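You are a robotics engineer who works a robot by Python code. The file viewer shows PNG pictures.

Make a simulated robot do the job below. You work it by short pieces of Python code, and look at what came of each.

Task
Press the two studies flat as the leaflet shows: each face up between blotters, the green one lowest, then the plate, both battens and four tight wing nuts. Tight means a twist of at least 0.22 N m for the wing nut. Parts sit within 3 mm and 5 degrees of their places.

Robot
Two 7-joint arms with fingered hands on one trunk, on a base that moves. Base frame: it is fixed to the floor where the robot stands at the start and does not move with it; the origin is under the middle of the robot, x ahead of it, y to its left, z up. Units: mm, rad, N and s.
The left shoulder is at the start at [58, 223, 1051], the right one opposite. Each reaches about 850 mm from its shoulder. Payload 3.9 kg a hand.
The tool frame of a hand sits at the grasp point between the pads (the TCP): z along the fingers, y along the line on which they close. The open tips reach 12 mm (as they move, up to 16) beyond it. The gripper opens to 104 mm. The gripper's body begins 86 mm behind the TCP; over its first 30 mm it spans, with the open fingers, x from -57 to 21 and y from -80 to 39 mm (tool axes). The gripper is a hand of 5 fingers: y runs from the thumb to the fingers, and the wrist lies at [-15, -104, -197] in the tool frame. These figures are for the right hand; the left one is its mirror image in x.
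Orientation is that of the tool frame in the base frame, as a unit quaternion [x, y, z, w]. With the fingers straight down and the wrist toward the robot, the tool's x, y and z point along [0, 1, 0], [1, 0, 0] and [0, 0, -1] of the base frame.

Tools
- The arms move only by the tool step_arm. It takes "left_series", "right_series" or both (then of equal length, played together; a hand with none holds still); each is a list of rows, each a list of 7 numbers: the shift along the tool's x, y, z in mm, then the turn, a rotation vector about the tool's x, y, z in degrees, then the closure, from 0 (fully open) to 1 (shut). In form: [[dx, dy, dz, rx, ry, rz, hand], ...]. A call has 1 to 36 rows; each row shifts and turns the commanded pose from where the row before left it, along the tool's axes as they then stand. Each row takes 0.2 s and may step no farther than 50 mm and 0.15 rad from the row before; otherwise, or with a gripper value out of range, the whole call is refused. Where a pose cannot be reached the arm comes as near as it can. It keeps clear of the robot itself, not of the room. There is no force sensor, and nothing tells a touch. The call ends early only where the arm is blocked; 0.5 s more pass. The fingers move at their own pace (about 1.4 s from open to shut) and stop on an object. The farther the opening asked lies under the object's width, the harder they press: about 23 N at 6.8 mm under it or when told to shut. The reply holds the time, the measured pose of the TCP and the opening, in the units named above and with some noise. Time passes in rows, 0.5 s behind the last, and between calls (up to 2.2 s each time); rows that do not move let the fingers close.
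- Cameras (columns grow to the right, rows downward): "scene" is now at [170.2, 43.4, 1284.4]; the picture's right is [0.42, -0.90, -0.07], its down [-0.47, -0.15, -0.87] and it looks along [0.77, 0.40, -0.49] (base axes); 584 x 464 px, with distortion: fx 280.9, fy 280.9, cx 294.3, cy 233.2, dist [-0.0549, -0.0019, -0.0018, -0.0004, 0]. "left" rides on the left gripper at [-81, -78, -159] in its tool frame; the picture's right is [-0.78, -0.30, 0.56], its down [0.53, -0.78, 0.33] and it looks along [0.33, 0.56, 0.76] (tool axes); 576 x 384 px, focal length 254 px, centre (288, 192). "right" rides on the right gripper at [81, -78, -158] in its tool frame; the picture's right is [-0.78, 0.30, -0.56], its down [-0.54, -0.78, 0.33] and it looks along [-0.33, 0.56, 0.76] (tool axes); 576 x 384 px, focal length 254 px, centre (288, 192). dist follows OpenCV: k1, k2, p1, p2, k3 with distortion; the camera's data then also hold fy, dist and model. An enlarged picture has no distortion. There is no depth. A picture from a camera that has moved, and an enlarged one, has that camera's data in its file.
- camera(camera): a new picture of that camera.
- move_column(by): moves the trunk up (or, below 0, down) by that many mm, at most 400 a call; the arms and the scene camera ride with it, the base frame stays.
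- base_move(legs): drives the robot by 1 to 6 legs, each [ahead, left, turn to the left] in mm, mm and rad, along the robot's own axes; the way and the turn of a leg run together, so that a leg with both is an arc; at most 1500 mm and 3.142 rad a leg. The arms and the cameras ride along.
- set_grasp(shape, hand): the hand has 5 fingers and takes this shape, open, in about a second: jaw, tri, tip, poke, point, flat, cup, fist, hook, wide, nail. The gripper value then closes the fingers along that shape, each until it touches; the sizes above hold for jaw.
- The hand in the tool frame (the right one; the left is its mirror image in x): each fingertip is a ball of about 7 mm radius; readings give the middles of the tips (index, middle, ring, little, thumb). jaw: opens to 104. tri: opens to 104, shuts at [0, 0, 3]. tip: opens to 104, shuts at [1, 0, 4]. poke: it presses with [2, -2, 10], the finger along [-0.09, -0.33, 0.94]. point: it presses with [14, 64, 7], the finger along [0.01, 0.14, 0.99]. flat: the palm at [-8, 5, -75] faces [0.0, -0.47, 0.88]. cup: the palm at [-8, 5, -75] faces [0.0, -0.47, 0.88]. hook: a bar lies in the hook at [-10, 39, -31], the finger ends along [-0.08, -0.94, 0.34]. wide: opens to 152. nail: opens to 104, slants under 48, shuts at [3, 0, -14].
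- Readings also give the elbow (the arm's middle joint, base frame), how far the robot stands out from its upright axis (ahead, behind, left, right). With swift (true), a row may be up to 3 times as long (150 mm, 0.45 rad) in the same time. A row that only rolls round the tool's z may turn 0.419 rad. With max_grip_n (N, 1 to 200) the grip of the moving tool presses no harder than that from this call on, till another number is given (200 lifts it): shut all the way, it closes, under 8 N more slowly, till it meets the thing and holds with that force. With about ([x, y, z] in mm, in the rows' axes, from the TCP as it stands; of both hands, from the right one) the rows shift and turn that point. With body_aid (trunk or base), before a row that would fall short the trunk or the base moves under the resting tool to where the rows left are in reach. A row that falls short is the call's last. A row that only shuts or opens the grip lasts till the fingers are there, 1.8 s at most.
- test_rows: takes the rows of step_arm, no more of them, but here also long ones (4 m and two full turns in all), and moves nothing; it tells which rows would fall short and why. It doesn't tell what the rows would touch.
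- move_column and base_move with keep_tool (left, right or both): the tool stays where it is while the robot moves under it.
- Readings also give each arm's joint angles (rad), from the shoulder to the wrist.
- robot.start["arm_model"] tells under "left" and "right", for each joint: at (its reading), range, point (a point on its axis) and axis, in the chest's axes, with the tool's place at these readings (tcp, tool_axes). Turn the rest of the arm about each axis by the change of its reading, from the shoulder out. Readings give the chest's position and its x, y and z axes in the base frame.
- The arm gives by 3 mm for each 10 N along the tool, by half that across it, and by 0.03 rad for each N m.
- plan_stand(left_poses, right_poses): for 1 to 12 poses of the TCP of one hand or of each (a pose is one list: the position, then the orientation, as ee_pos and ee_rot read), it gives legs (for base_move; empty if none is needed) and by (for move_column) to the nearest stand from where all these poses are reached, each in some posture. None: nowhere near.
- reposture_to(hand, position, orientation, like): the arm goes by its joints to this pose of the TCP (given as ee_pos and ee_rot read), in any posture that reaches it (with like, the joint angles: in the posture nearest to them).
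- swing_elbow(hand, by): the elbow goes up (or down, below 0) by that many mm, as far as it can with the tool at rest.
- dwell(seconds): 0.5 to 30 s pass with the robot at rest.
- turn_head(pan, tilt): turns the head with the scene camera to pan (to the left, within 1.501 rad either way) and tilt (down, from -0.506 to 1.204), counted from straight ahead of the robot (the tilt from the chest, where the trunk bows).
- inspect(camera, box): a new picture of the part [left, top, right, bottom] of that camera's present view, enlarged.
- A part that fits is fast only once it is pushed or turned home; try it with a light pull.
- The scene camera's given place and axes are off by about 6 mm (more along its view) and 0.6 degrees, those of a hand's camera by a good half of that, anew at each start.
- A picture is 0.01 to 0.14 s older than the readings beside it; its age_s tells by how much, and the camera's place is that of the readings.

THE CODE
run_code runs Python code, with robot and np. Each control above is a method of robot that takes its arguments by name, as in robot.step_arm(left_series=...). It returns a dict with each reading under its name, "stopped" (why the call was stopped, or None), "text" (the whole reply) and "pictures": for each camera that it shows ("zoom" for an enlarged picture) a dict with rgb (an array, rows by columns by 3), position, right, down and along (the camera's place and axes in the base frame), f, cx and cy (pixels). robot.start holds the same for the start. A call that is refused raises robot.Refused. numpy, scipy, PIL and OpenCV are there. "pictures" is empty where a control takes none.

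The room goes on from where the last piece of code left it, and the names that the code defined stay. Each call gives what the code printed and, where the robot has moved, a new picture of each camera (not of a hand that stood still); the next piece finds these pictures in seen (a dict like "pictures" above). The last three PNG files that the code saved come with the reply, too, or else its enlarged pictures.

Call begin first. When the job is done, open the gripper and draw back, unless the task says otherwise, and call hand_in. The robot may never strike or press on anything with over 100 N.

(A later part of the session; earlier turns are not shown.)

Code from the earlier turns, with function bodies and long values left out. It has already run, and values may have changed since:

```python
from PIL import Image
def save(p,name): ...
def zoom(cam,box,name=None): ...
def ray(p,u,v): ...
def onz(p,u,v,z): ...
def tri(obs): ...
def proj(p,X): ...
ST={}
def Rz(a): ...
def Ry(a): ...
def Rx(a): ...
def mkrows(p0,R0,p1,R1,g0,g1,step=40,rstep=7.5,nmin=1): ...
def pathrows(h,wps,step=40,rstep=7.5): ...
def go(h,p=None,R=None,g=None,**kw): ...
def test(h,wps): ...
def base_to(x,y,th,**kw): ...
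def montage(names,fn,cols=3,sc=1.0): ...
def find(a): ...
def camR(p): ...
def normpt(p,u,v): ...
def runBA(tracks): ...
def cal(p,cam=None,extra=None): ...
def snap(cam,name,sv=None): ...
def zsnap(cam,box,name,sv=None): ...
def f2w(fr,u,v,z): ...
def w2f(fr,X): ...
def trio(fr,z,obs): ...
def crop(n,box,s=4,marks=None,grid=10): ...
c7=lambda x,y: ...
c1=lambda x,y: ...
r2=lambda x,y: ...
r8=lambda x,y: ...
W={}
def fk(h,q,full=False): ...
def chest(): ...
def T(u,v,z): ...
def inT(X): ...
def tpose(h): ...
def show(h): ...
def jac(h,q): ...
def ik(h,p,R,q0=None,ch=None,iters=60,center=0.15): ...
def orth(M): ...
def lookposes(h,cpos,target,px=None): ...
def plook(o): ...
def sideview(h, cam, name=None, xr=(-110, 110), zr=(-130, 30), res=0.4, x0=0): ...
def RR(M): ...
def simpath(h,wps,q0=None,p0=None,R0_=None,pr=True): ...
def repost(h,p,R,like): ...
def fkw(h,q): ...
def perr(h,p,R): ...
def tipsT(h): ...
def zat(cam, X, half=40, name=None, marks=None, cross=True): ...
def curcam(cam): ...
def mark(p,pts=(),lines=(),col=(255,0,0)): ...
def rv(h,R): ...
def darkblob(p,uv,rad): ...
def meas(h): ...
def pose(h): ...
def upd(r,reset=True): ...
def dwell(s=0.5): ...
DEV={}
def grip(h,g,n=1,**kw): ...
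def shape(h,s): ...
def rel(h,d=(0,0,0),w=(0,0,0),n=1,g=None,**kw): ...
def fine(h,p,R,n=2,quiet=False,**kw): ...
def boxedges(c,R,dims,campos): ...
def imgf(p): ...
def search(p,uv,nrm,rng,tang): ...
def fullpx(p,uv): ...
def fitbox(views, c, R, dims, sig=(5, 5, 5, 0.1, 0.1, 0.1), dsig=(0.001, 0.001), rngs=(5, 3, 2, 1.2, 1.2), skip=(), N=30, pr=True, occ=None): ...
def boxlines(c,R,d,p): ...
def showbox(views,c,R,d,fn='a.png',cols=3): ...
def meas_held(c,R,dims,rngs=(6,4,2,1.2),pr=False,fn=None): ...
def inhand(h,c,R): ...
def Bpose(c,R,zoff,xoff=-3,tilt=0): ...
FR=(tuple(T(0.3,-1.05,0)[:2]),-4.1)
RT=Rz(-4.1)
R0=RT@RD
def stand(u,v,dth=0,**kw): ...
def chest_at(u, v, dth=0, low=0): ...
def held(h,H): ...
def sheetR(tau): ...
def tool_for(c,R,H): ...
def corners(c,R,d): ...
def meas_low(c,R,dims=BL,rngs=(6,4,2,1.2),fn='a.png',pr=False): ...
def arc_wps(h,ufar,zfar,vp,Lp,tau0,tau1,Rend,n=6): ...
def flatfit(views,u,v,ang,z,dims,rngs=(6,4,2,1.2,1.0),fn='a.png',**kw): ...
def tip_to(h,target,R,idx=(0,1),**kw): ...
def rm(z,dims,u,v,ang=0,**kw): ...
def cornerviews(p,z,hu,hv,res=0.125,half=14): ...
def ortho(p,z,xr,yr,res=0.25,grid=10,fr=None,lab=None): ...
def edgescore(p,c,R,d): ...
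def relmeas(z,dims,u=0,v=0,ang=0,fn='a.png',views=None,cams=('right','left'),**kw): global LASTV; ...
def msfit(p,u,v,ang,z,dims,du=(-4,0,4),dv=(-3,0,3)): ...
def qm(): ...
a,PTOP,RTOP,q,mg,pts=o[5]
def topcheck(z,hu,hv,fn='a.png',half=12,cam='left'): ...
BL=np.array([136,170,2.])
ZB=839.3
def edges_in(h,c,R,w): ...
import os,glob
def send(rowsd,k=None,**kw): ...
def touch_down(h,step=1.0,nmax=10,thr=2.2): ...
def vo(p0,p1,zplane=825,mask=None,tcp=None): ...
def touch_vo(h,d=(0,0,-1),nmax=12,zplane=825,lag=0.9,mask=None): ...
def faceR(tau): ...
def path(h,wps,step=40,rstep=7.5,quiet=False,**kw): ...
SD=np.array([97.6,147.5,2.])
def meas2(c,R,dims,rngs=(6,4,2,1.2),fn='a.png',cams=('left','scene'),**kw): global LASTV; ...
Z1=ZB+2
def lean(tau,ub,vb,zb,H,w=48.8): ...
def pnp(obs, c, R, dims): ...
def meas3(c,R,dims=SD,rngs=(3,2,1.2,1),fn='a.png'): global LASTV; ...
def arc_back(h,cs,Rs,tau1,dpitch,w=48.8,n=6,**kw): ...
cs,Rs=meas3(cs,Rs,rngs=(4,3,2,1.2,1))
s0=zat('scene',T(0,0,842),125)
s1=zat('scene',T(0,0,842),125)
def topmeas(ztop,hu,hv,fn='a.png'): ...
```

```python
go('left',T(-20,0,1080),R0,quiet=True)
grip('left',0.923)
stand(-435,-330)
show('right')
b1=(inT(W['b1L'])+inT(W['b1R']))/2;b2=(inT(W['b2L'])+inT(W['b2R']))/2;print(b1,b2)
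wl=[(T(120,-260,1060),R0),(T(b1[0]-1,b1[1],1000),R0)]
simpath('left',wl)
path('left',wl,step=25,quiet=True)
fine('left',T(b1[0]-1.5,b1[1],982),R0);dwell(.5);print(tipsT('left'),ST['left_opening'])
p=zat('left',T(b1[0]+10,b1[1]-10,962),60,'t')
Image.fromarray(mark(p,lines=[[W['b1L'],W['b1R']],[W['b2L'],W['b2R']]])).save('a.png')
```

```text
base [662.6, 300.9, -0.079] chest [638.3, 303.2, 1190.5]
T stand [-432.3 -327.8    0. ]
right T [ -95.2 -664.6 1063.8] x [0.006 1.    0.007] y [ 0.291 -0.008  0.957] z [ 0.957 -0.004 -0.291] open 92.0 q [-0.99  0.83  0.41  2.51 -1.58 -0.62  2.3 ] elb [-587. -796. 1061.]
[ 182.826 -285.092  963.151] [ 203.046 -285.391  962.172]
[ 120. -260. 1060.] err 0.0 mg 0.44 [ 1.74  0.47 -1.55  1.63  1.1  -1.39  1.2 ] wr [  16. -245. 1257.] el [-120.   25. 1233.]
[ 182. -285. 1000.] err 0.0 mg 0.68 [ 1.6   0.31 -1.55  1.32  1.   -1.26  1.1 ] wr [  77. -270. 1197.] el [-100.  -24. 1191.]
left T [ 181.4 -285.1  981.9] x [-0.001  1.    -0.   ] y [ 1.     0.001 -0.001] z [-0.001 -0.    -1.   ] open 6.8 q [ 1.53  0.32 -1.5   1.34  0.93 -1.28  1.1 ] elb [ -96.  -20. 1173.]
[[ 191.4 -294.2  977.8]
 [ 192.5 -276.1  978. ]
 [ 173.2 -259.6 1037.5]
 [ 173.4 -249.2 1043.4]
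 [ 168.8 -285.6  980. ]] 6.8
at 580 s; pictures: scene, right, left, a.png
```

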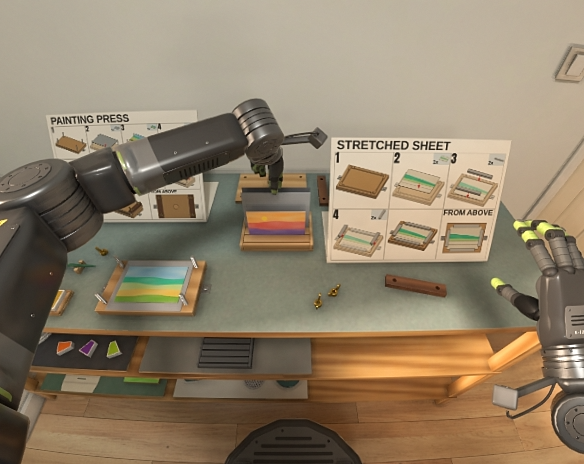

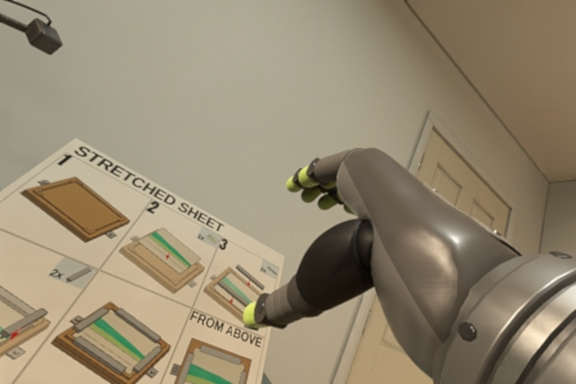

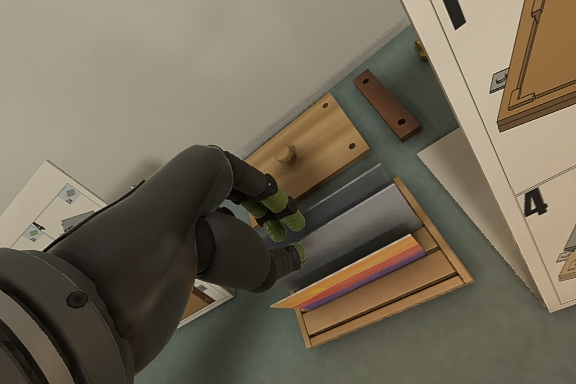

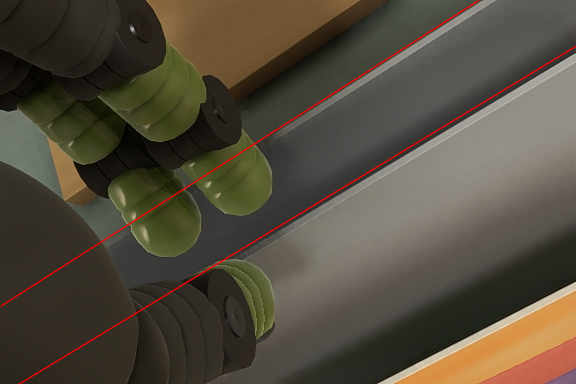

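```python
path('left',[(T(180.5,b1[1],967),R0),(T(177,b1[1],960),R0),(T(176,b1[1],955.5),R0)],step=3);print(DEV['left'])
a=zat('left',T(b1[0]+10,b1[1]-10,962),60,'t')
rel('left',(1,0,0),g=1.0,max_grip_n=10);grip('left',1.0);dwell(0.5);print(ST['left_opening'],ST['left_fingertips'])
b=zat('left',T(b1[0]+10,b1[1]-10,962),60,'t')
rel('left',(2,0,30),n=6);print(DEV['left'])
montage([mark(p,lines=[[W['b1L'],W['b1R']],[W['b2L'],W['b2R']]]) for p in(a,b)],'a.png',cols=2)
```

```text
note: off by [-0.  -0.7  8. ]
left T [ 175.9 -285.6  963.8] x [-0.005  1.     0.002] y [1.    0.005 0.016] z [ 0.015  0.002 -1.   ] open 6.6 q [ 1.49  0.33 -1.51  1.37  0.88 -1.27  1.14] elb [-100.  -17. 1158.]
(array([-0.052, -0.49 ,  8.3  ]), array([  1.97 , -15.5  ,   5.058]))
note: off by [ 0.2 -0.8 -5.7]
0.0 [[-10.1, 4.8, 4.8], [8.6, 4.8, 3.1], [24.8, -4.2, -65.1], [37.0, -4.2, -70.4], [0.1, -7.8, 2.3]]
(array([-1.11 ,  1.568, -2.7  ]), array([-0.108,  2.827, -0.004]))
at 587 s; pictures: scene, left, a.png
```

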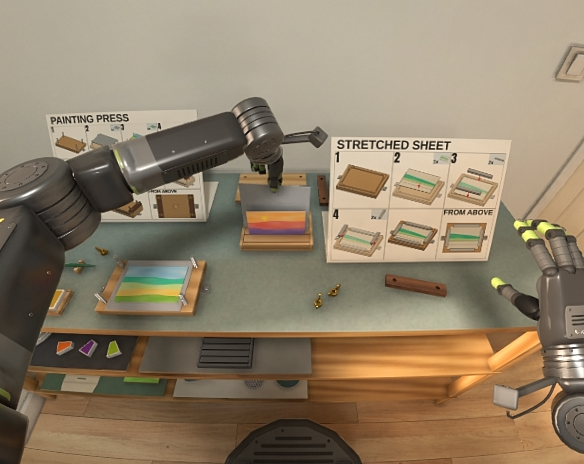

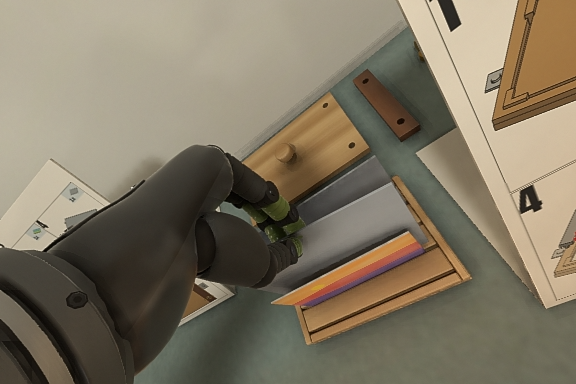

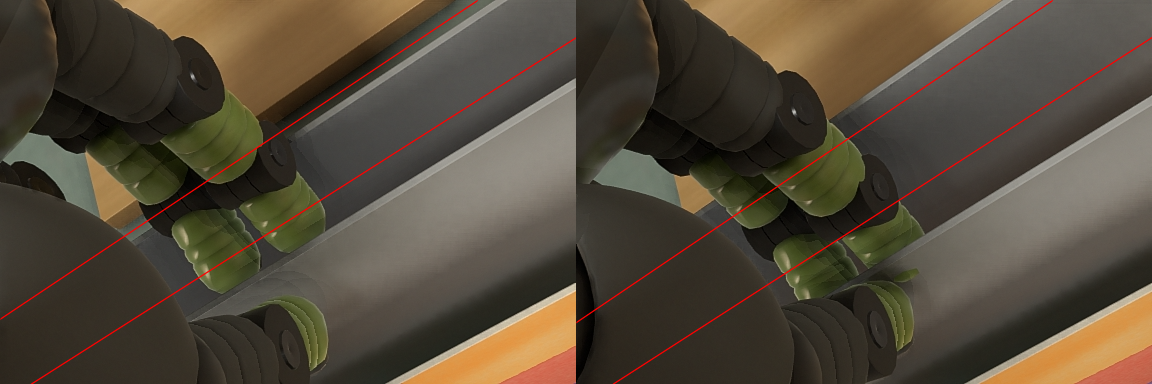

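```python
path('left',[(T(179,-285,1030),R0),(T(179,-270,1125),R0)],step=12)
path('left',[(T(60,-200,1125),R0)],step=20)
p,Rh=pose('left');Rs=faceR(88);cs=p+Rh@np.array([0,0,3.5])-Rs[:,0]*60
vs=[zat('left',cs,150),zat('scene',cs,125)]
cs,Rs,_=fitbox(vs,cs,Rs,BL,rngs=(12,8,5,3,2,1.2),sig=(8,8,8,.2,.3,.2));showbox(vs,cs,Rs,BL,cols=2);HL=inhand('left',cs,Rs);print(HL,corners(cs,Rs,BL))
print('pinch in sheet',Rs.T@(p+Rh@np.array([0,0,3.5])-cs))
```

```text
left T [ 179.2 -270.1 1125.2] x [-0.002  1.    -0.001] y [ 1.     0.002 -0.001] z [-0.001 -0.001 -1.   ] open 0.0 q [ 1.76  0.32 -1.38  1.28  1.12 -1.47  0.95] elb [-102.  -19. 1242.]
left T [  60.  -198.8 1124.7] x [0.003 1.    0.   ] y [ 1.    -0.003  0.002] z [ 0.002  0.    -1.   ] open 0.0 q [ 1.75  0.68 -1.34  1.89  1.18 -1.6   1.16] elb [-152.   88. 1238.]
c [  52.71 -195.07 1059.81] dims [136. 170.   2.] axes(T)
 [[0.096, -0.035, 0.995], [0.121, 0.992, 0.023], [-0.988, 0.118, 0.099]]
 resid [(0, 0, 15, 0.0), (0, 1, 30, 0.01), (0, 2, 15, -0.0), (0, 3, 14, 0.31), (1, 0, 21, 0.03), (1, 1, 23, -0.03), (1, 3, 23, -0.19)]
(array([ 3.675, -7.439, 64.895]), array([[-0.035,  0.993,  0.115],
       [ 0.098,  0.118, -0.988],
       [-0.995, -0.023, -0.101]])) [[  69.5 -113.1 1129.4]
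 [  48.9 -281.8 1125.5]
 [  35.9 -277.   990.2]
 [  56.5 -108.3  994.1]]
pinch in sheet [61.918 -1.367 -1.555]
at 593 s; pictures: scene, left, a.png
```

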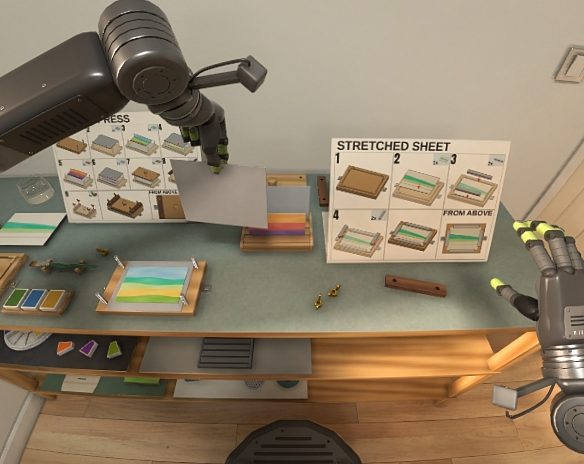

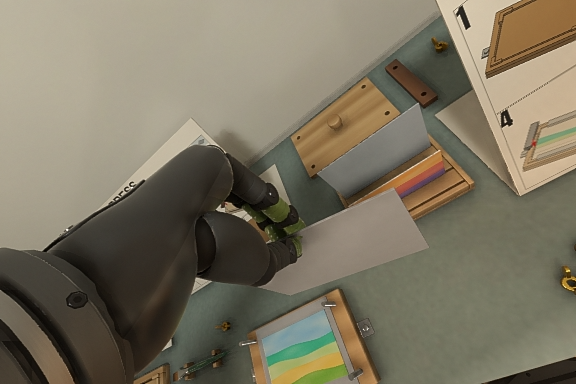

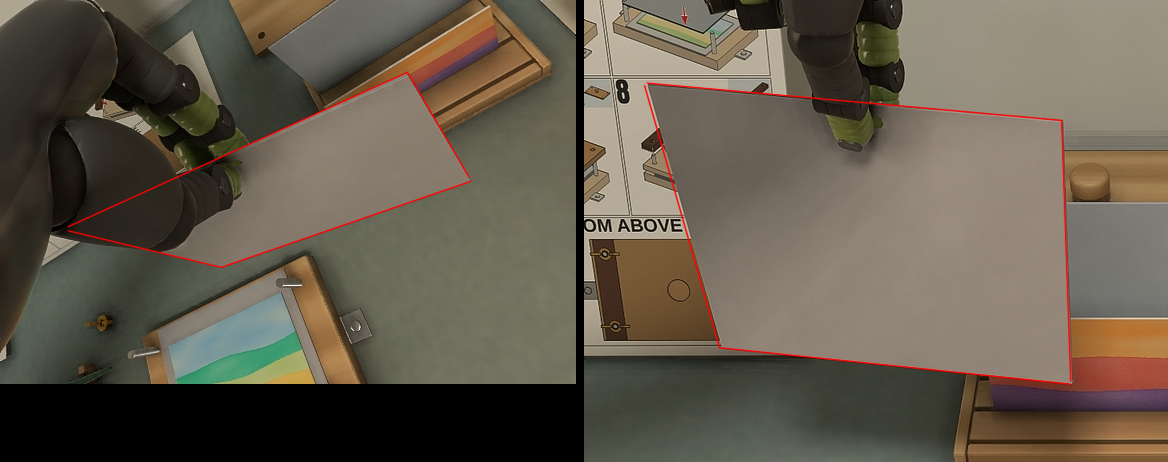

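```python
go('left',T(20,-120,1100),R0,step=20,quiet=True)
stand(-432,-190,keep_tool='left')
go('left',T(10,0,1040),RR(Ry(15)),step=20,rstep=4,quiet=True)
Z2=ZB+2
p,Rh=lean(48,-67,0,Z2+1+50,HL,w=68);print(inT(p),(RT.T@Rh)[:,2])
simpath('left',[(p,Rh),(T(58,0,875),RR(Ry(62))),(T(98,0,878),RR(Ry(62)))])
go('left',p,Rh,step=12,rstep=3)
cs,Rs=meas3(*held('left',HL),BL,rngs=(10,6,4,2,1.2));HL=inhand('left',cs,Rs);print(corners(cs,Rs,BL),HL)
```

```text
base [669.2, 444.1, -0.071] chest [649.5, 440.6, 1187.0]
T stand [-435.9 -184.5    0. ]
[ 23.154  -1.287 990.632] [-0.59  -0.023 -0.807]
[ 23.  -1. 991.] err 0.0 mg 0.40 [ 1.66  0.68 -1.61  1.56  1.58 -1.61  0.99] wr [  54.    6. 1212.] el [-154.  226. 1209.]
[ 58.  -0. 875.] err 0.0 mg 0.25 [ 1.4   0.23 -1.65  0.54  1.72 -1.76  0.32] wr [ 183.   15. 1060.] el [-103.   89. 1128.]
[ 98.   0. 878.] err 27.3 mg 0.01 [ 1.41 -0.01 -1.64  0.04  1.66 -1.81  0.06] wr [ 199.   16. 1073.] el [ -99.   12. 1129.]
left T [ 23.7  -1.5 988.8] x [-0.108  0.993  0.05 ] y [ 0.799  0.116 -0.591] z [-0.592 -0.024 -0.805] open 0.0 q [ 1.53  0.68 -1.42  1.57  1.48 -1.72  0.98] elb [-151.  225. 1174.]
[[ 20.9  83.3 995.5]
 [ 30.6 -86.2 986.5]
 [-58.2 -85.7 883.5]
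 [-67.9  83.8 892.6]] (array([ 2.448, -4.706, 64.769]), array([[-0.036,  0.999,  0.036],
       [ 0.074,  0.039, -0.996],
       [-0.997, -0.033, -0.075]]))
at 602 s; pictures: scene, right, left, a.png
```

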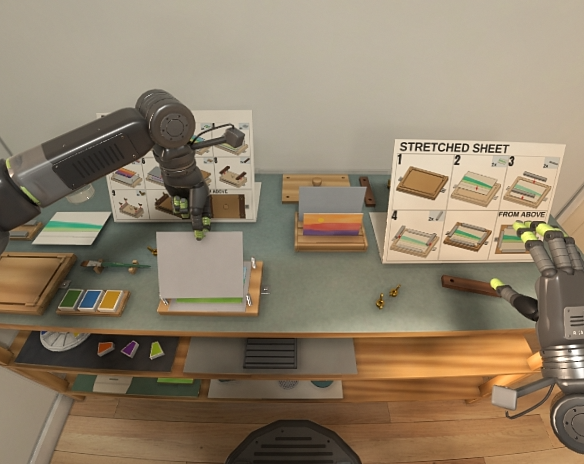

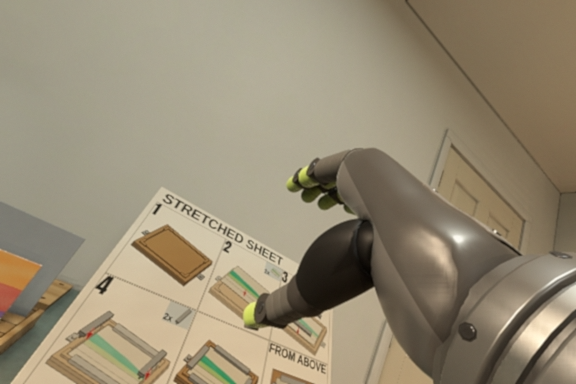

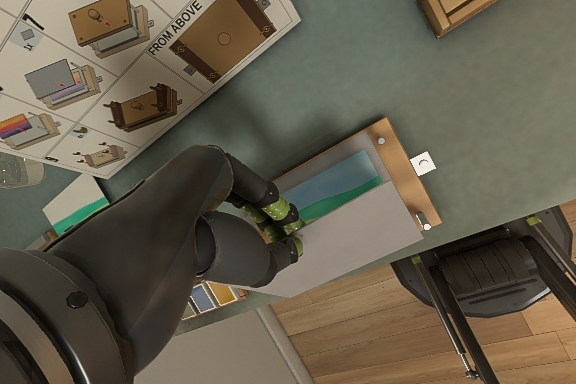

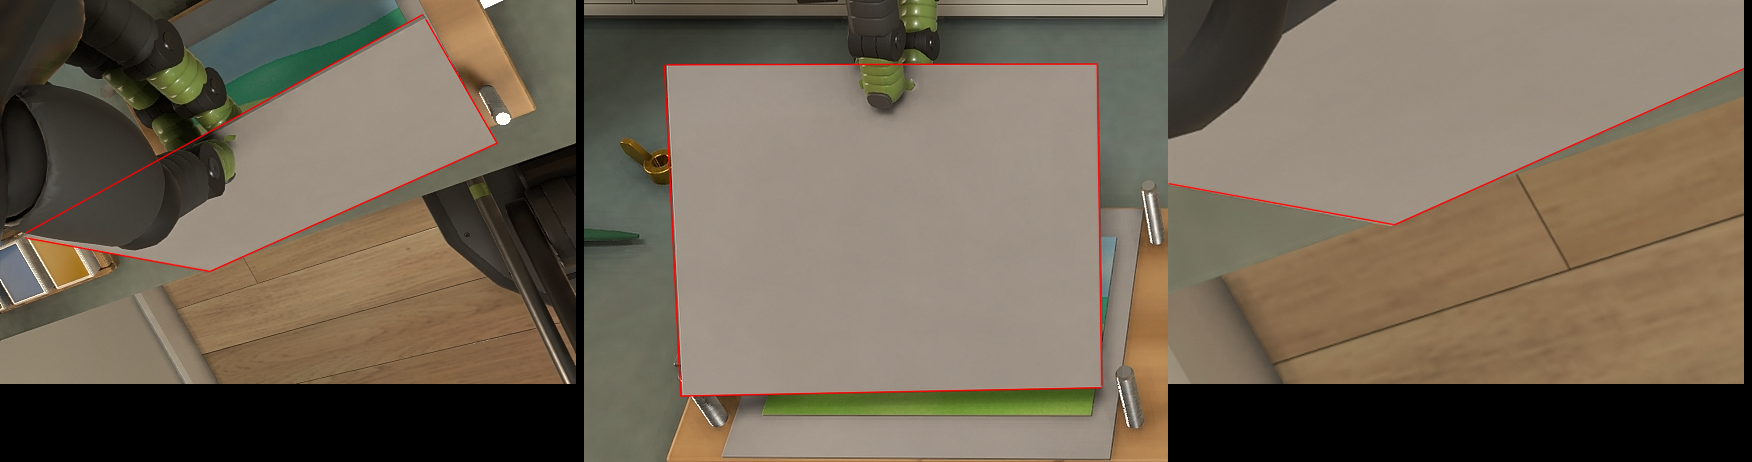

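```python
upd(robot.move_column(by=-110,keep_tool='left'));show('left');show('right');print(inT(ST['chest position']),ST['chest axes'][0],ST['stands out'])
simpath('left',[(T(58,0,875),RR(Ry(60))),(T(95,0,878),RR(Ry(60)))])
cs,Rs=meas3(*held('left',HL),BL,rngs=(10,6,4,2,1.2));HL=inhand('left',cs,Rs);print(corners(cs,Rs,BL))
p,Rh=lean(45,-67,0,Z2+1+44,HL,w=68);go('left',p,Rh,step=6,rstep=2)
cs,Rs=meas3(*held('left',HL),BL,rngs=(8,5,3,2,1.2));HL=inhand('left',cs,Rs);print(corners(cs,Rs,BL))
p,Rh=lean(45,-67,0,Z2+1+8,HL,w=68);go('left',p,Rh,step=6,rstep=2)
cs,Rs=meas3(*held('left',HL),BL,rngs=(5,3,2,1.2));HL=inhand('left',cs,Rs);print(corners(cs,Rs,BL))
```

```text
left T [ 24.4  -1.  989.9] x [-0.106  0.993  0.05 ] y [ 0.801  0.115 -0.588] z [-0.589 -0.022 -0.807] open 0.0 q [ 1.82  0.69 -1.3   1.62  1.64 -1.94  1.06] elb [-122.  228. 1108.]
right T [ -80.  -524.6  922.6] x [-0.     1.     0.006] y [ 0.363 -0.005  0.932] z [ 0.932  0.002 -0.363] open 92.0 q [-0.88  0.63  0.44  2.51 -1.72 -0.42  2.39] elb [-598. -612.  926.]
[-424.696 -187.575 1079.6  ] [0.9884, -0.0689, -0.1355] [544.0, 417.0, 491.0, 499.0]
[ 58.  -0. 875.] err 0.0 mg 0.18 [ 1.75  0.46 -1.71  1.05  1.89 -1.82  0.6 ] wr [ 177.   15. 1064.] el [ -86.  164. 1087.]
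[ 95.   0. 878.] err 0.0 mg 0.14 [ 1.74  0.32 -1.72  0.74  1.87 -1.87  0.43] wr [ 214.   15. 1067.] el [ -71.  119. 1085.]
[[ 20.6  84.  996. ]
 [ 29.  -85.8 990.8]
 [-60.1 -87.1 888.1]
 [-68.6  82.6 893.2]]
left T [ 28.5  -0.9 978.7] x [-0.056  0.998  0.023] y [ 0.761  0.057 -0.647] z [-0.647 -0.019 -0.763] open 0.1 q [ 1.87  0.68 -1.42  1.55  1.73 -1.88  0.96] elb [-121.  229. 1117.]
[[ 28.   83.3 981.9]
 [ 27.8 -86.7 983.2]
 [-67.4 -87.4 886.1]
 [-67.2  82.6 884.7]]
left T [ 29.6   0.8 942.2] x [-0.058  0.998  0.032] y [ 0.754  0.064 -0.654] z [-0.655 -0.014 -0.756] open 0.1 q [ 1.83  0.7  -1.49  1.58  1.7  -1.79  0.95] elb [-126.  231. 1112.]
[[ 30.1  87.4 943.9]
 [ 30.3 -82.6 944.5]
 [-66.4 -83.  848.8]
 [-66.5  87.  848.2]]
at 607 s; pictures: scene, right, left, a.png
```

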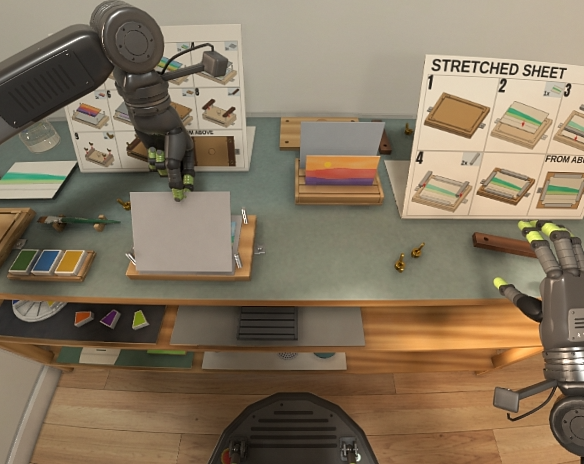

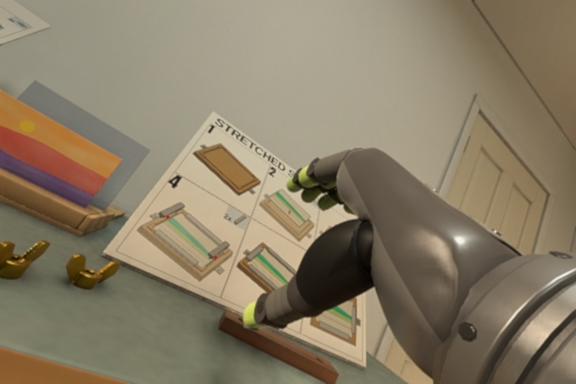

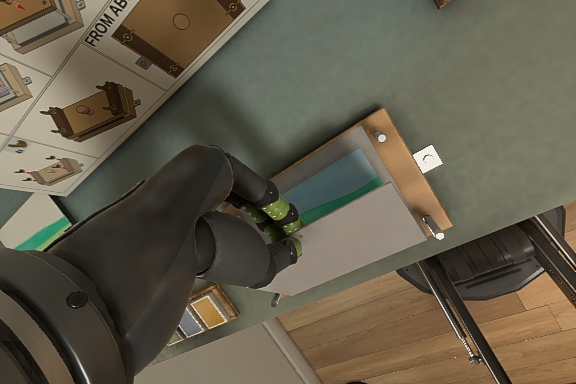

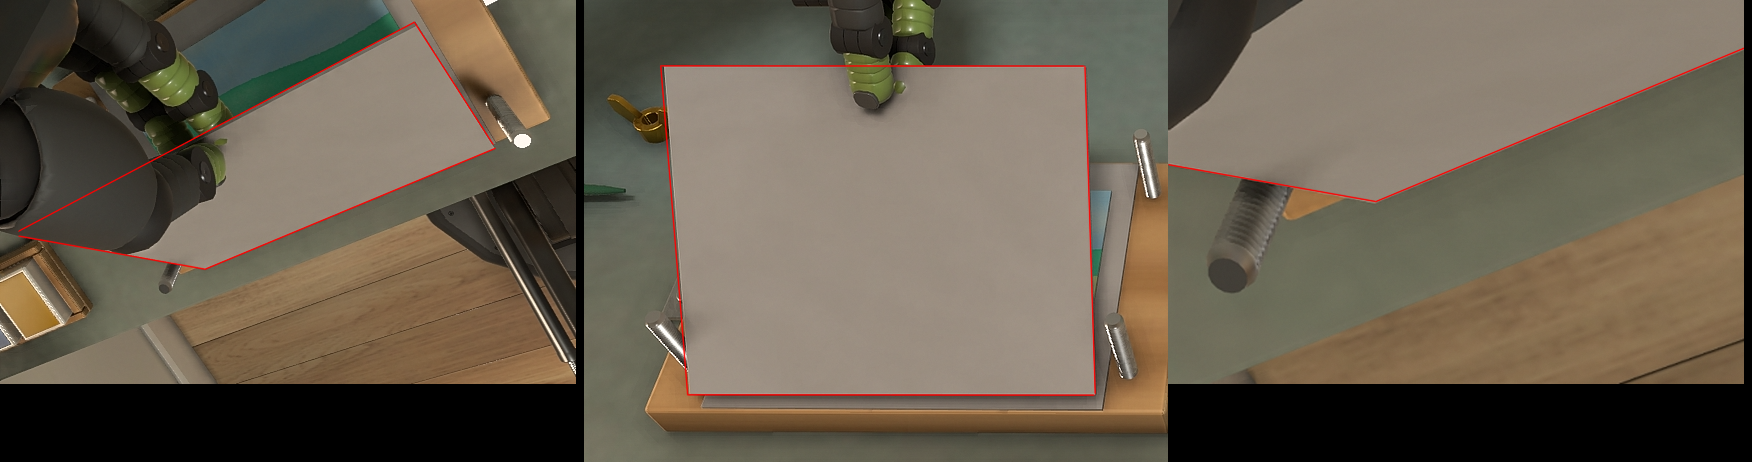

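```python
rel('left',(0.5,-2,0),k=0);rel('left',(0,0,-6.3),n=3,k=0)
cs=cs+RT@np.array([0.5,-2,-6.3])
cs,Rs=arc_back('left',cs,Rs,26,14,w=68,max_grip_n=6)
cs,Rs=meas3(cs,Rs,BL,rngs=(4,3,2,1.2,1));print(corners(cs,Rs,BL),tipsT('left'))
def frontcheck(z):
    ims=[]
    for v in(85,-85):
        p=zat('scene',T(-65,v,z),30);ims.append(ortho(p,z,(-78,-55),(v-20,v+20),0.07,2,FR))
    montage(ims,'b.png',cols=2)
frontcheck(Z2)
```

```text
left T [ 54.9  -1.2 900.4] x [-0.048  0.998  0.045] y [ 0.573  0.064 -0.817] z [-0.818 -0.014 -0.575] open 0.0 q [ 1.78  0.53 -1.62  1.2   1.81 -1.84  0.76] elb [ -93.  186. 1096.]
[[ 57.6  84.9 901.2]
 [ 56.6 -85.1 902.6]
 [-66.4 -84.9 844.6]
 [-65.5  85.1 843.2]] [[ 55.2  -9.5 894. ]
 [ 54.3   7.5 893.8]
 [105.1  24.1 942.4]
 [108.3  36.5 945.9]
 [ 49.7  -0.7 905.8]]
at 612 s; pictures: scene, left, a.png, b.png
```

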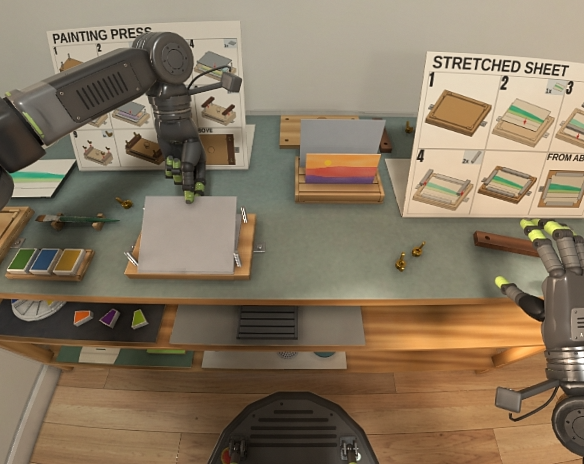

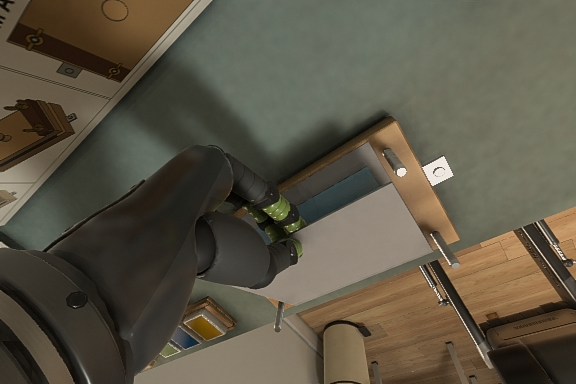

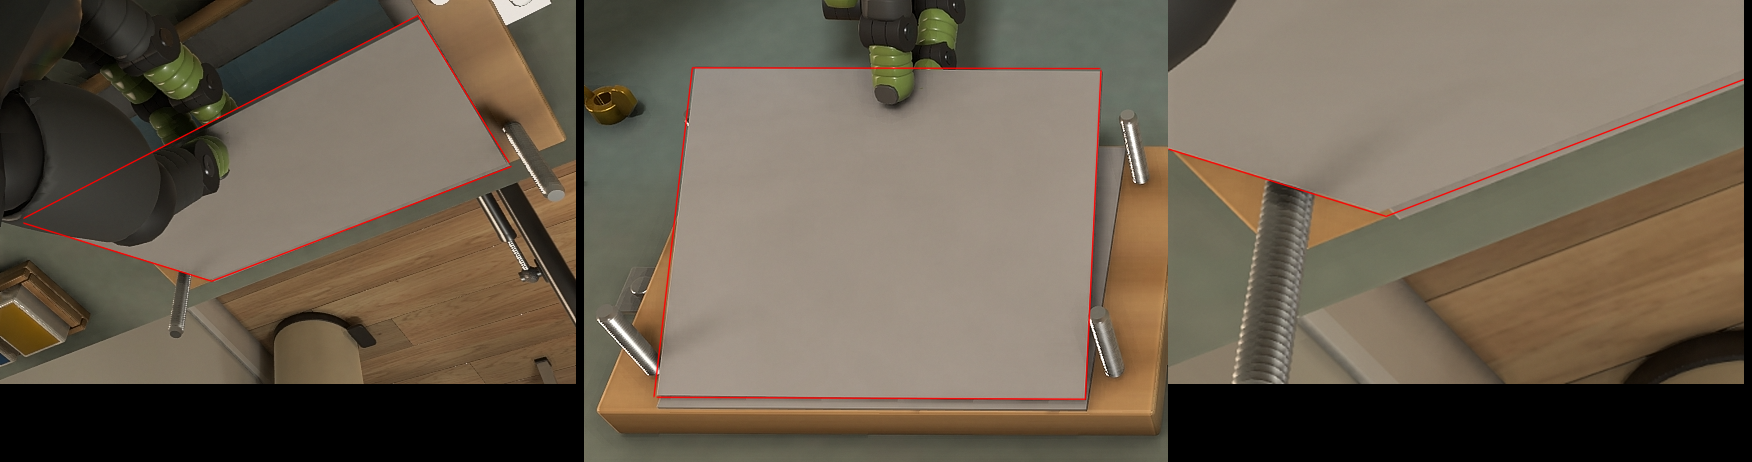

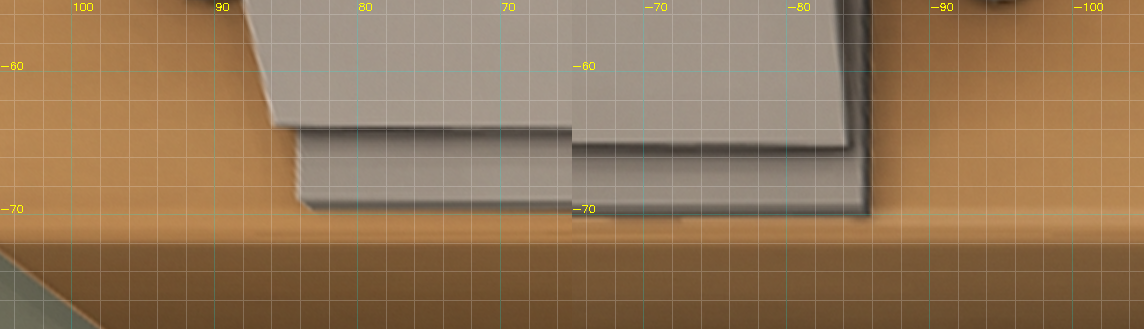

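```python
rel('left',(-2.5,-0.8,-0.7),n=3,k=0);cs=cs+RT@np.array([-2.5,-0.8,-1.2])
cs,Rs=arc_back('left',cs,Rs,15,6,w=68,n=4)
print(tipsT('left'))
frontcheck(Z2)
```

```text
left T [ 60.5  -2.  877.6] x [-0.043  0.998  0.049] y [ 0.484  0.064 -0.872] z [-0.874 -0.014 -0.486] open 0.0 q [ 1.72  0.44 -1.63  1.03  1.82 -1.9   0.66] elb [ -80.  156. 1076.]
[[ 60.1 -10.3 871.2]
 [ 59.1   6.7 871.1]
 [114.8  23.3 914.1]
 [118.3  35.7 917.3]
 [ 55.5  -2.2 882.2]]
at 615 s; pictures: scene, left, b.png
```

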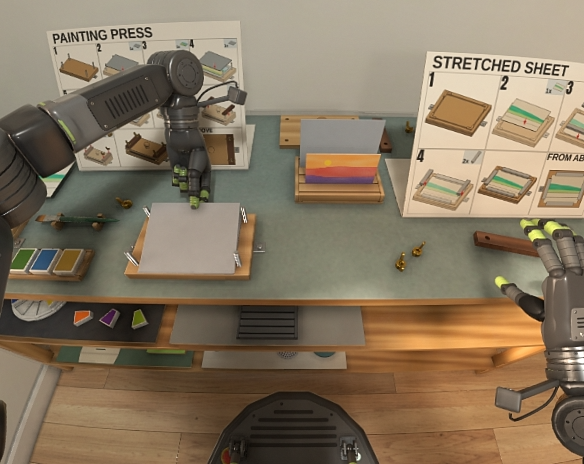

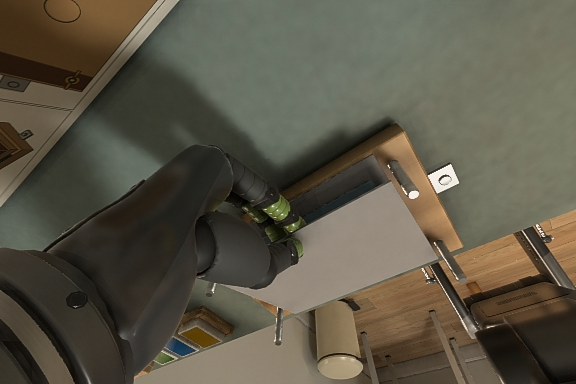

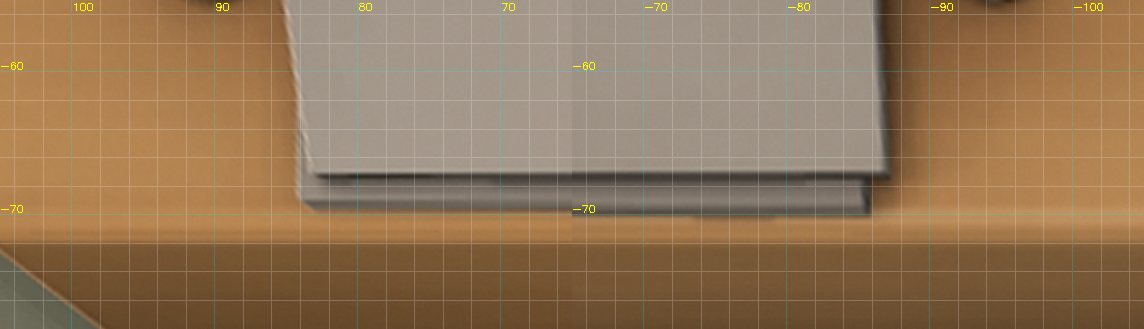

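```python
rel('left',(0,1.3,0),n=2,k=0);frontcheck(Z2);os.replace('b.png','c.png')
grip('left',0.935,max_grip_n=200);dwell(0.6);print(ST['left_opening'],tipsT('left'))
rel('left',(35,0,4),n=1,k=0);dwell(0.5)
rel('left',(-20,0,70),n=3)
frontcheck(Z2)
go('left',T(0,40,980),RR(Ry(20)),step=25,rstep=6,quiet=True)
go('left',PTOP+RT@np.array([0,10,10]),RTOP,quiet=True);dwell(.5)
topmeas(ZB+5,62,80)
```

```text
5.5 [[ 61.2  -9.7 866.2]
 [ 61.8   9.3 866.7]
 [106.7  24.9 914.2]
 [111.4  36.6 918.1]
 [ 53.2  -1.3 885.5]]
cam [  -3.    7. 1129.]
at 626 s; pictures: scene, left, c.png, b.png, a.png
```

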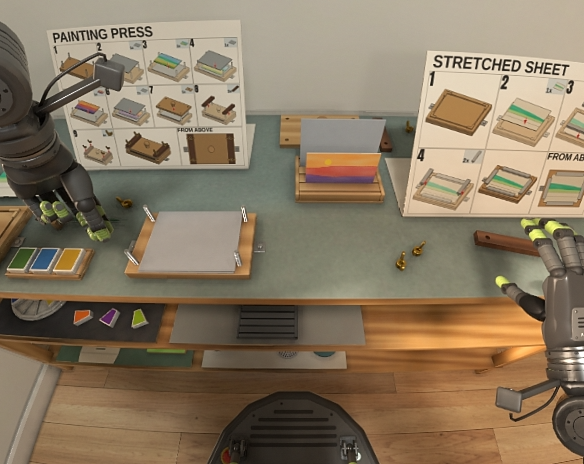

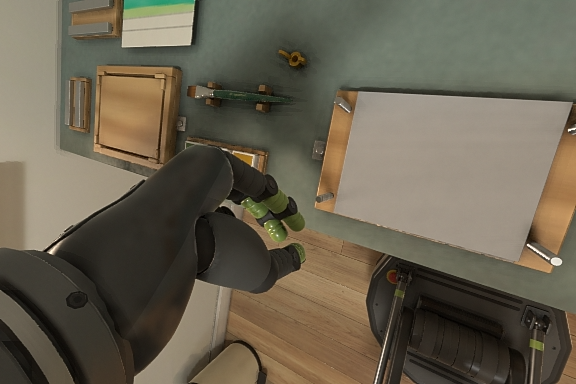

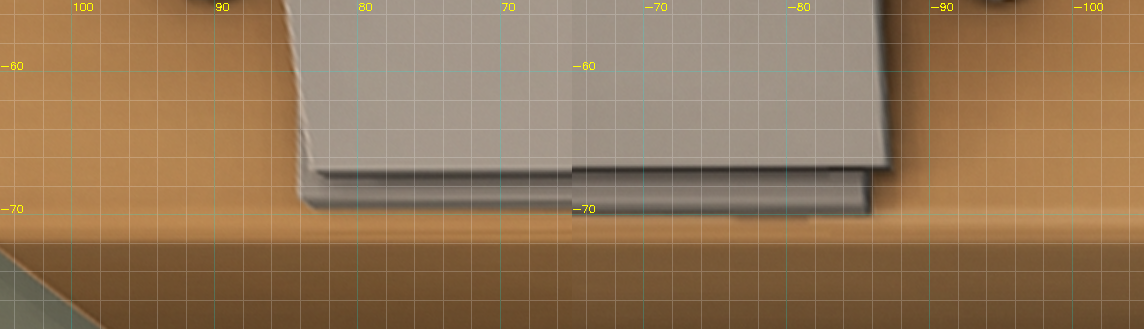

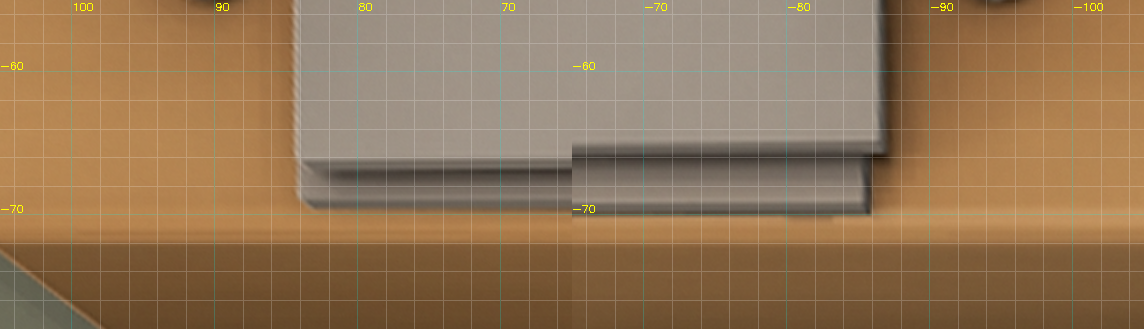

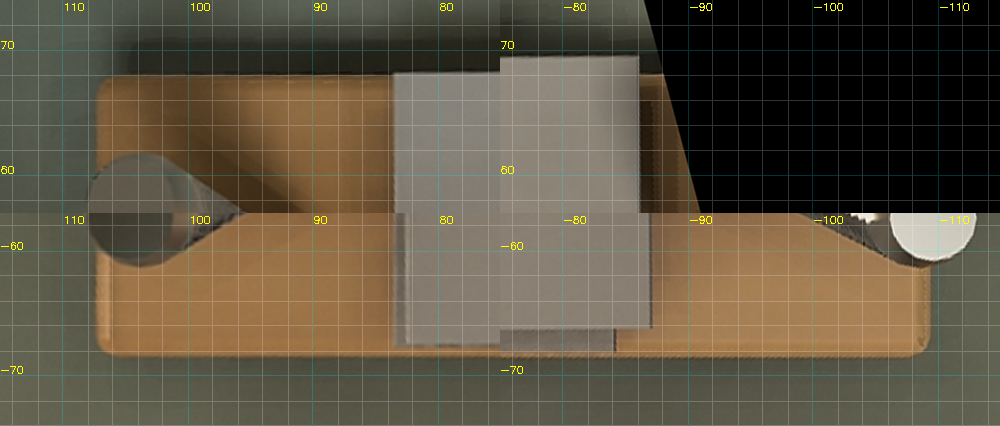

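```python
go('left',T(-20,0,1000),R0,quiet=True)
upd(robot.move_column(by=110));show('left');show('right')
grip('left',0.923)
stand(-435,-330)
oc=(inT(W['oL'])+inT(W['oR']))/2;print(oc)
path('left',[(T(100,-260,1030),R0),(T(155,oc[1],990),R0)],step=25,quiet=True)
fine('left',T(154.5,oc[1],945),R0);dwell(.5);print(tipsT('left'),ST['left_opening'])
p=zat('left',T(165,oc[1]-20,930),70,'t');s=zat('scene',T(165,oc[1],930),110)
L=[[T(u,-212,923),T(u,-359,923)] for u in(151,156)]+[[T(u,-201,962),T(u,-370,962)] for u in(203,210)]
montage([mark(q,lines=L) for q in(p,s)],'a.png',cols=2)
```

```text
left T [ -19.    -0.4 1108.5] x [-0.007  1.     0.   ] y [1.    0.007 0.   ] z [ 0.  0. -1.] open 6.1 q [ 1.57  0.91 -1.1   2.22  1.2  -1.74  1.18] elb [-202.  283. 1195.]
right T [ -80.4 -525.1 1032. ] x [0.001 1.    0.005] y [ 0.36  -0.005  0.933] z [ 0.933  0.001 -0.36 ] open 92.0 q [-0.76  0.52  0.39  2.45 -1.62 -0.22  2.24] elb [-604. -581.  982.]
base [663.3, 290.2, -0.071] chest [639.1, 294.6, 1191.2]
T stand [-430.8 -338.4    0. ]
[ 150.911 -285.211  923.28 ]
left T [ 155.1 -284.8  944.9] x [-0.001  1.    -0.001] y [ 1.     0.001 -0.001] z [-0.001 -0.001 -1.   ] open 8.2 q [ 1.36  0.36 -1.38  1.47  0.77 -1.35  1.12] elb [-111.  -11. 1125.]
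[[ 166.2 -293.6  941.2]
 [ 165.9 -275.5  940.9]
 [ 148.7 -259.7  999.7]
 [ 147.4 -248.7 1006.4]
 [ 142.8 -284.6  942.4]] 8.2
at 638 s; pictures: scene, right, left, a.png
```

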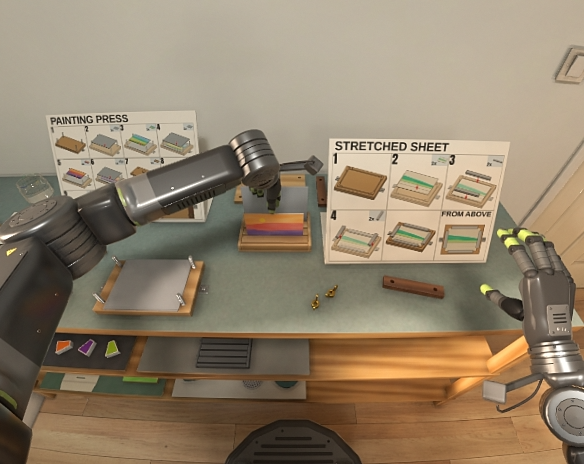

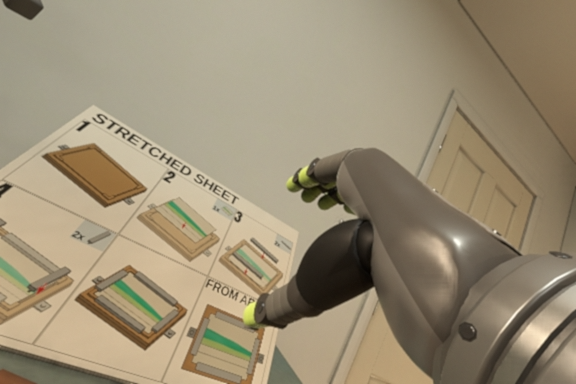

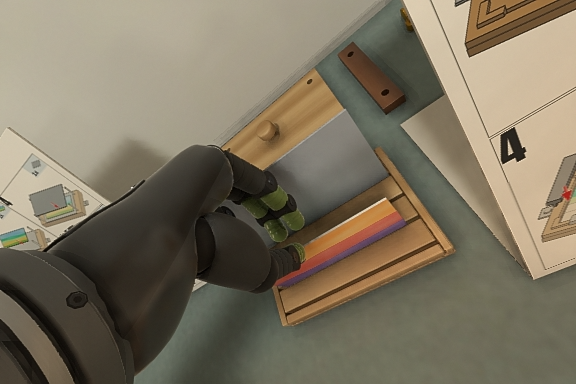

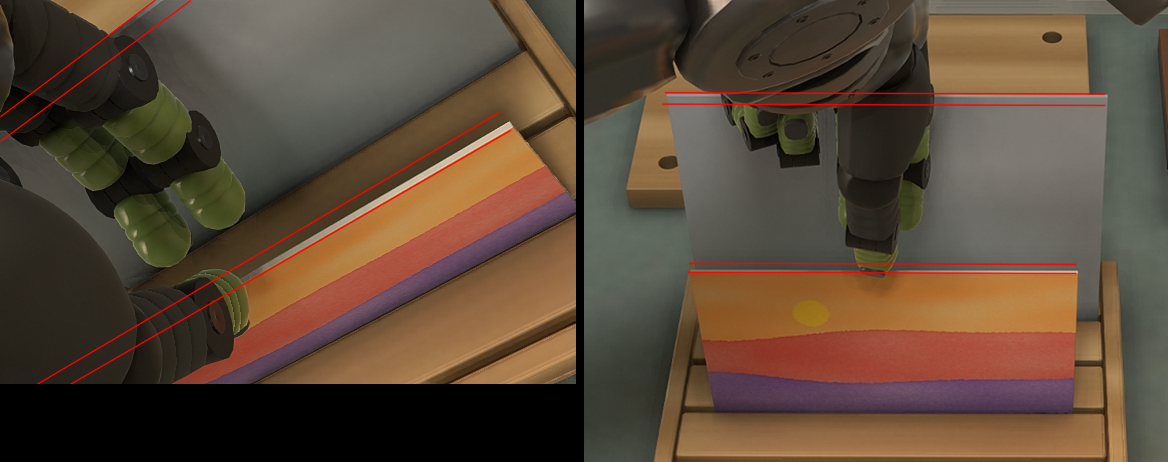

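```python
path('left',[(T(152.8,oc[1],938),R0),(T(152.8,oc[1],915.5),R0)],step=4);print(DEV['left'])
grip('left',1.0,max_grip_n=10);dwell(0.5);print(ST['left_opening'],ST['left_fingertips'])
path('left',[(T(153,oc[1],950),R0)],step=6);print(DEV['left'])
path('left',[(T(145,-275,1040),R0),(T(50,-190,1060),R0)],step=15)
p,Rh=pose('left');Rs=faceR(86);cs=p+Rh@np.array([0,0,3.5])-Rs[:,0]*38
vs=[zat('left',cs,130),zat('scene',cs,110)]
cs,Rs,_=fitbox(vs,cs,Rs,SD,rngs=(8,5,3,2,1.2),sig=(5,5,5,.1,.2,.1));showbox(vs,cs,Rs,SD,cols=2);HL=inhand('left',cs,Rs);print(HL,corners(cs,Rs,SD))
print('pinch in sheet',Rs.T@(p+Rh@np.array([0,0,3.5])-cs))
```

```text
left T [ 153.4 -284.7  915.2] x [-0.001  1.    -0.001] y [ 1.     0.001 -0.001] z [-0.001 -0.001 -1.   ] open 8.2 q [ 1.31  0.36 -1.4   1.46  0.72 -1.3   1.13] elb [-112.  -13. 1107.]
(array([ 1.945,  1.718, -1.1  ]), array([-4.393,  4.089,  2.23 ]))
0.0 [[-8.3, 4.9, 2.4], [8.7, 4.7, 3.7], [24.8, -7.3, -61.3], [36.2, -7.6, -66.0], [-0.1, -5.6, 3.2]]
left T [ 153.2 -285.1  949.9] x [-0.     1.    -0.001] y [1.    0.    0.001] z [ 0.001 -0.001 -1.   ] open 0.0 q [ 1.37  0.37 -1.38  1.49  0.77 -1.36  1.12] elb [-110.   -9. 1127.]
(array([ 0.541,  0.329, -0.4  ]), array([-2.724, -2.926,  0.867]))
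left T [  49.8 -189.1 1061.9] x [-0.001  1.    -0.002] y [1.    0.001 0.002] z [ 0.002 -0.002 -1.   ] open 0.0 q [ 1.49  0.74 -1.22  2.01  1.   -1.62  1.16] elb [-159.   97. 1171.]
c [  44.5  -192.57 1022.04] dims [ 97.6 147.5   2. ] axes(T)
 [[0.061, 0.018, 0.998], [-0.017, 1.0, -0.017], [-0.998, -0.016, 0.061]]
 resid [(0, 0, 13, 0.04), (0, 1, 18, 0.17), (0, 2, 11, 0.01), (0, 3, 11, 0.25), (1, 0, 16, 0.02), (1, 1, 27, -0.09), (1, 2, 14, -0.47), (1, 3, 25, 0.02)]
(array([-3.431, -5.374, 39.843]), array([[ 0.016,  1.   , -0.015],
       [ 0.063, -0.016, -0.998],
       [-0.998,  0.015, -0.063]])) [[  46.2 -118.  1069.5]
 [  48.7 -265.4 1072. ]
 [  42.8 -267.2  974.6]
 [  40.3 -119.7  972.1]]
pinch in sheet [36.659  2.793 -3.127]
at 646 s; pictures: scene, left, a.png
```

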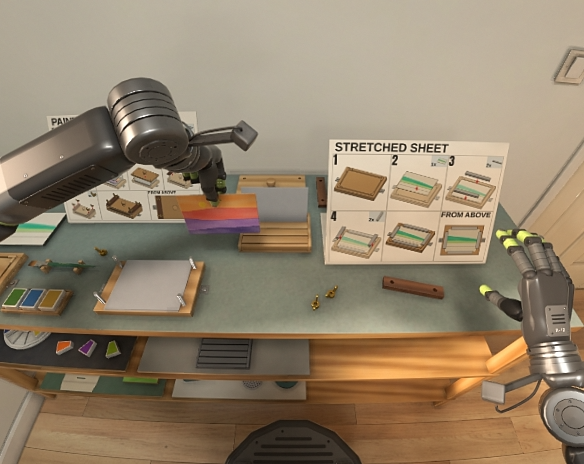

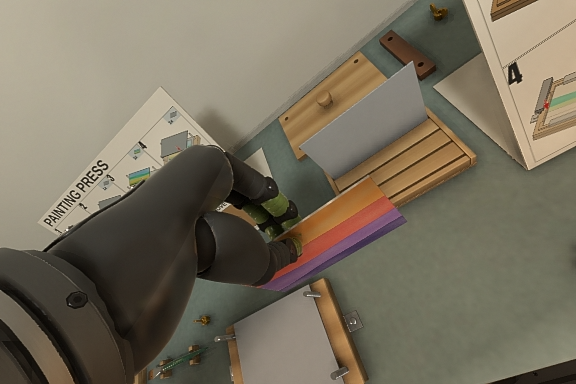

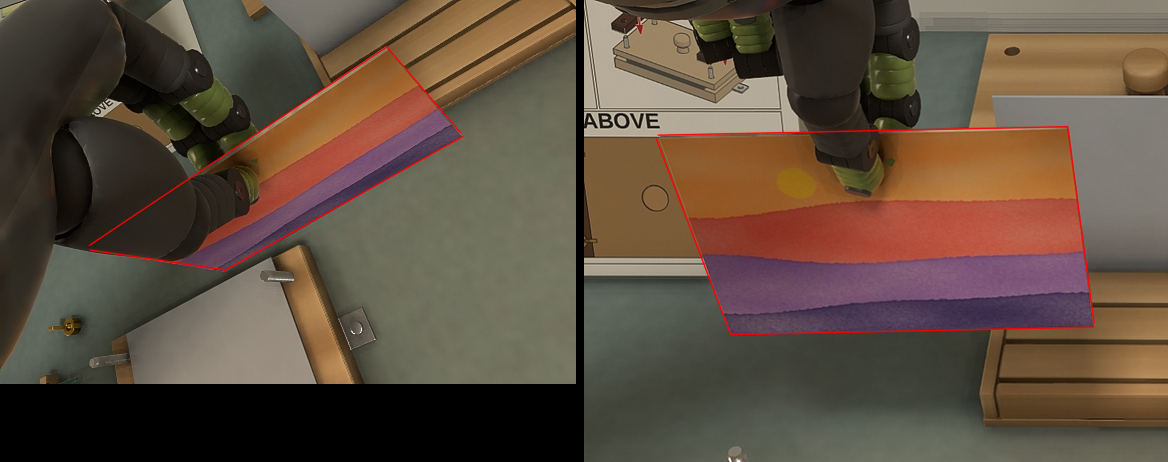

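```python
go('left',T(20,-110,1040),R0,step=20,quiet=True)
stand(-435,-190,keep_tool='left')
go('left',T(5,0,1000),RR(Ry(15)),step=20,rstep=4,quiet=True)
Z3=ZB+6
p,Rh=lean(44,-48.8,0,Z3+1+35,HL);go('left',p,Rh,step=12,rstep=3)
cs,Rs=meas3(*held('left',HL),SD,rngs=(7,5,3,2,1.2),fn='b.png');HL=inhand('left',cs,Rs);print(corners(cs,Rs,SD))
p,Rh=lean(42,-48.8,0,Z3+1+8,HL);go('left',p,Rh,step=6,rstep=2)
cs,Rs=meas3(*held('left',HL),SD,rngs=(5,3,2,1.2));HL=inhand('left',cs,Rs);print(corners(cs,Rs,SD),HL)
```

```text
base [669.7, 440.6, -0.067] chest [645.2, 441.6, 1192.2]
T stand [-435.2 -187.9    0. ]
left T [ 18.    2.6 941.6] x [0.02  1.    0.002] y [ 0.737 -0.013 -0.676] z [-0.676  0.015 -0.737] open 0.0 q [ 1.34  0.63 -1.28  1.46  1.42 -1.75  0.77] elb [-154.  215. 1127.]
[[ 22.2  73.9 951.2]
 [ 22.5 -73.6 947.2]
 [-48.4 -71.9 880.1]
 [-48.7  75.6 884.2]]
left T [ 19.1   2.5 912.1] x [ 0.022  0.999 -0.027] y [ 0.72  -0.034 -0.693] z [-0.693 -0.004 -0.721] open 0.0 q [ 1.29  0.62 -1.28  1.41  1.41 -1.7   0.73] elb [-156.  211. 1113.]
[[ 24.2  74.7 919.6]
 [ 23.3 -72.8 919.3]
 [-49.  -72.2 853.6]
 [-48.   75.3 854. ]] (array([-1.251, -4.98 , 40.166]), array([[-0.008,  0.999, -0.032],
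       [ 0.067, -0.031, -0.997],
       [-0.998, -0.01 , -0.067]]))
at 658 s; pictures: scene, right, left, b.png, a.png
```

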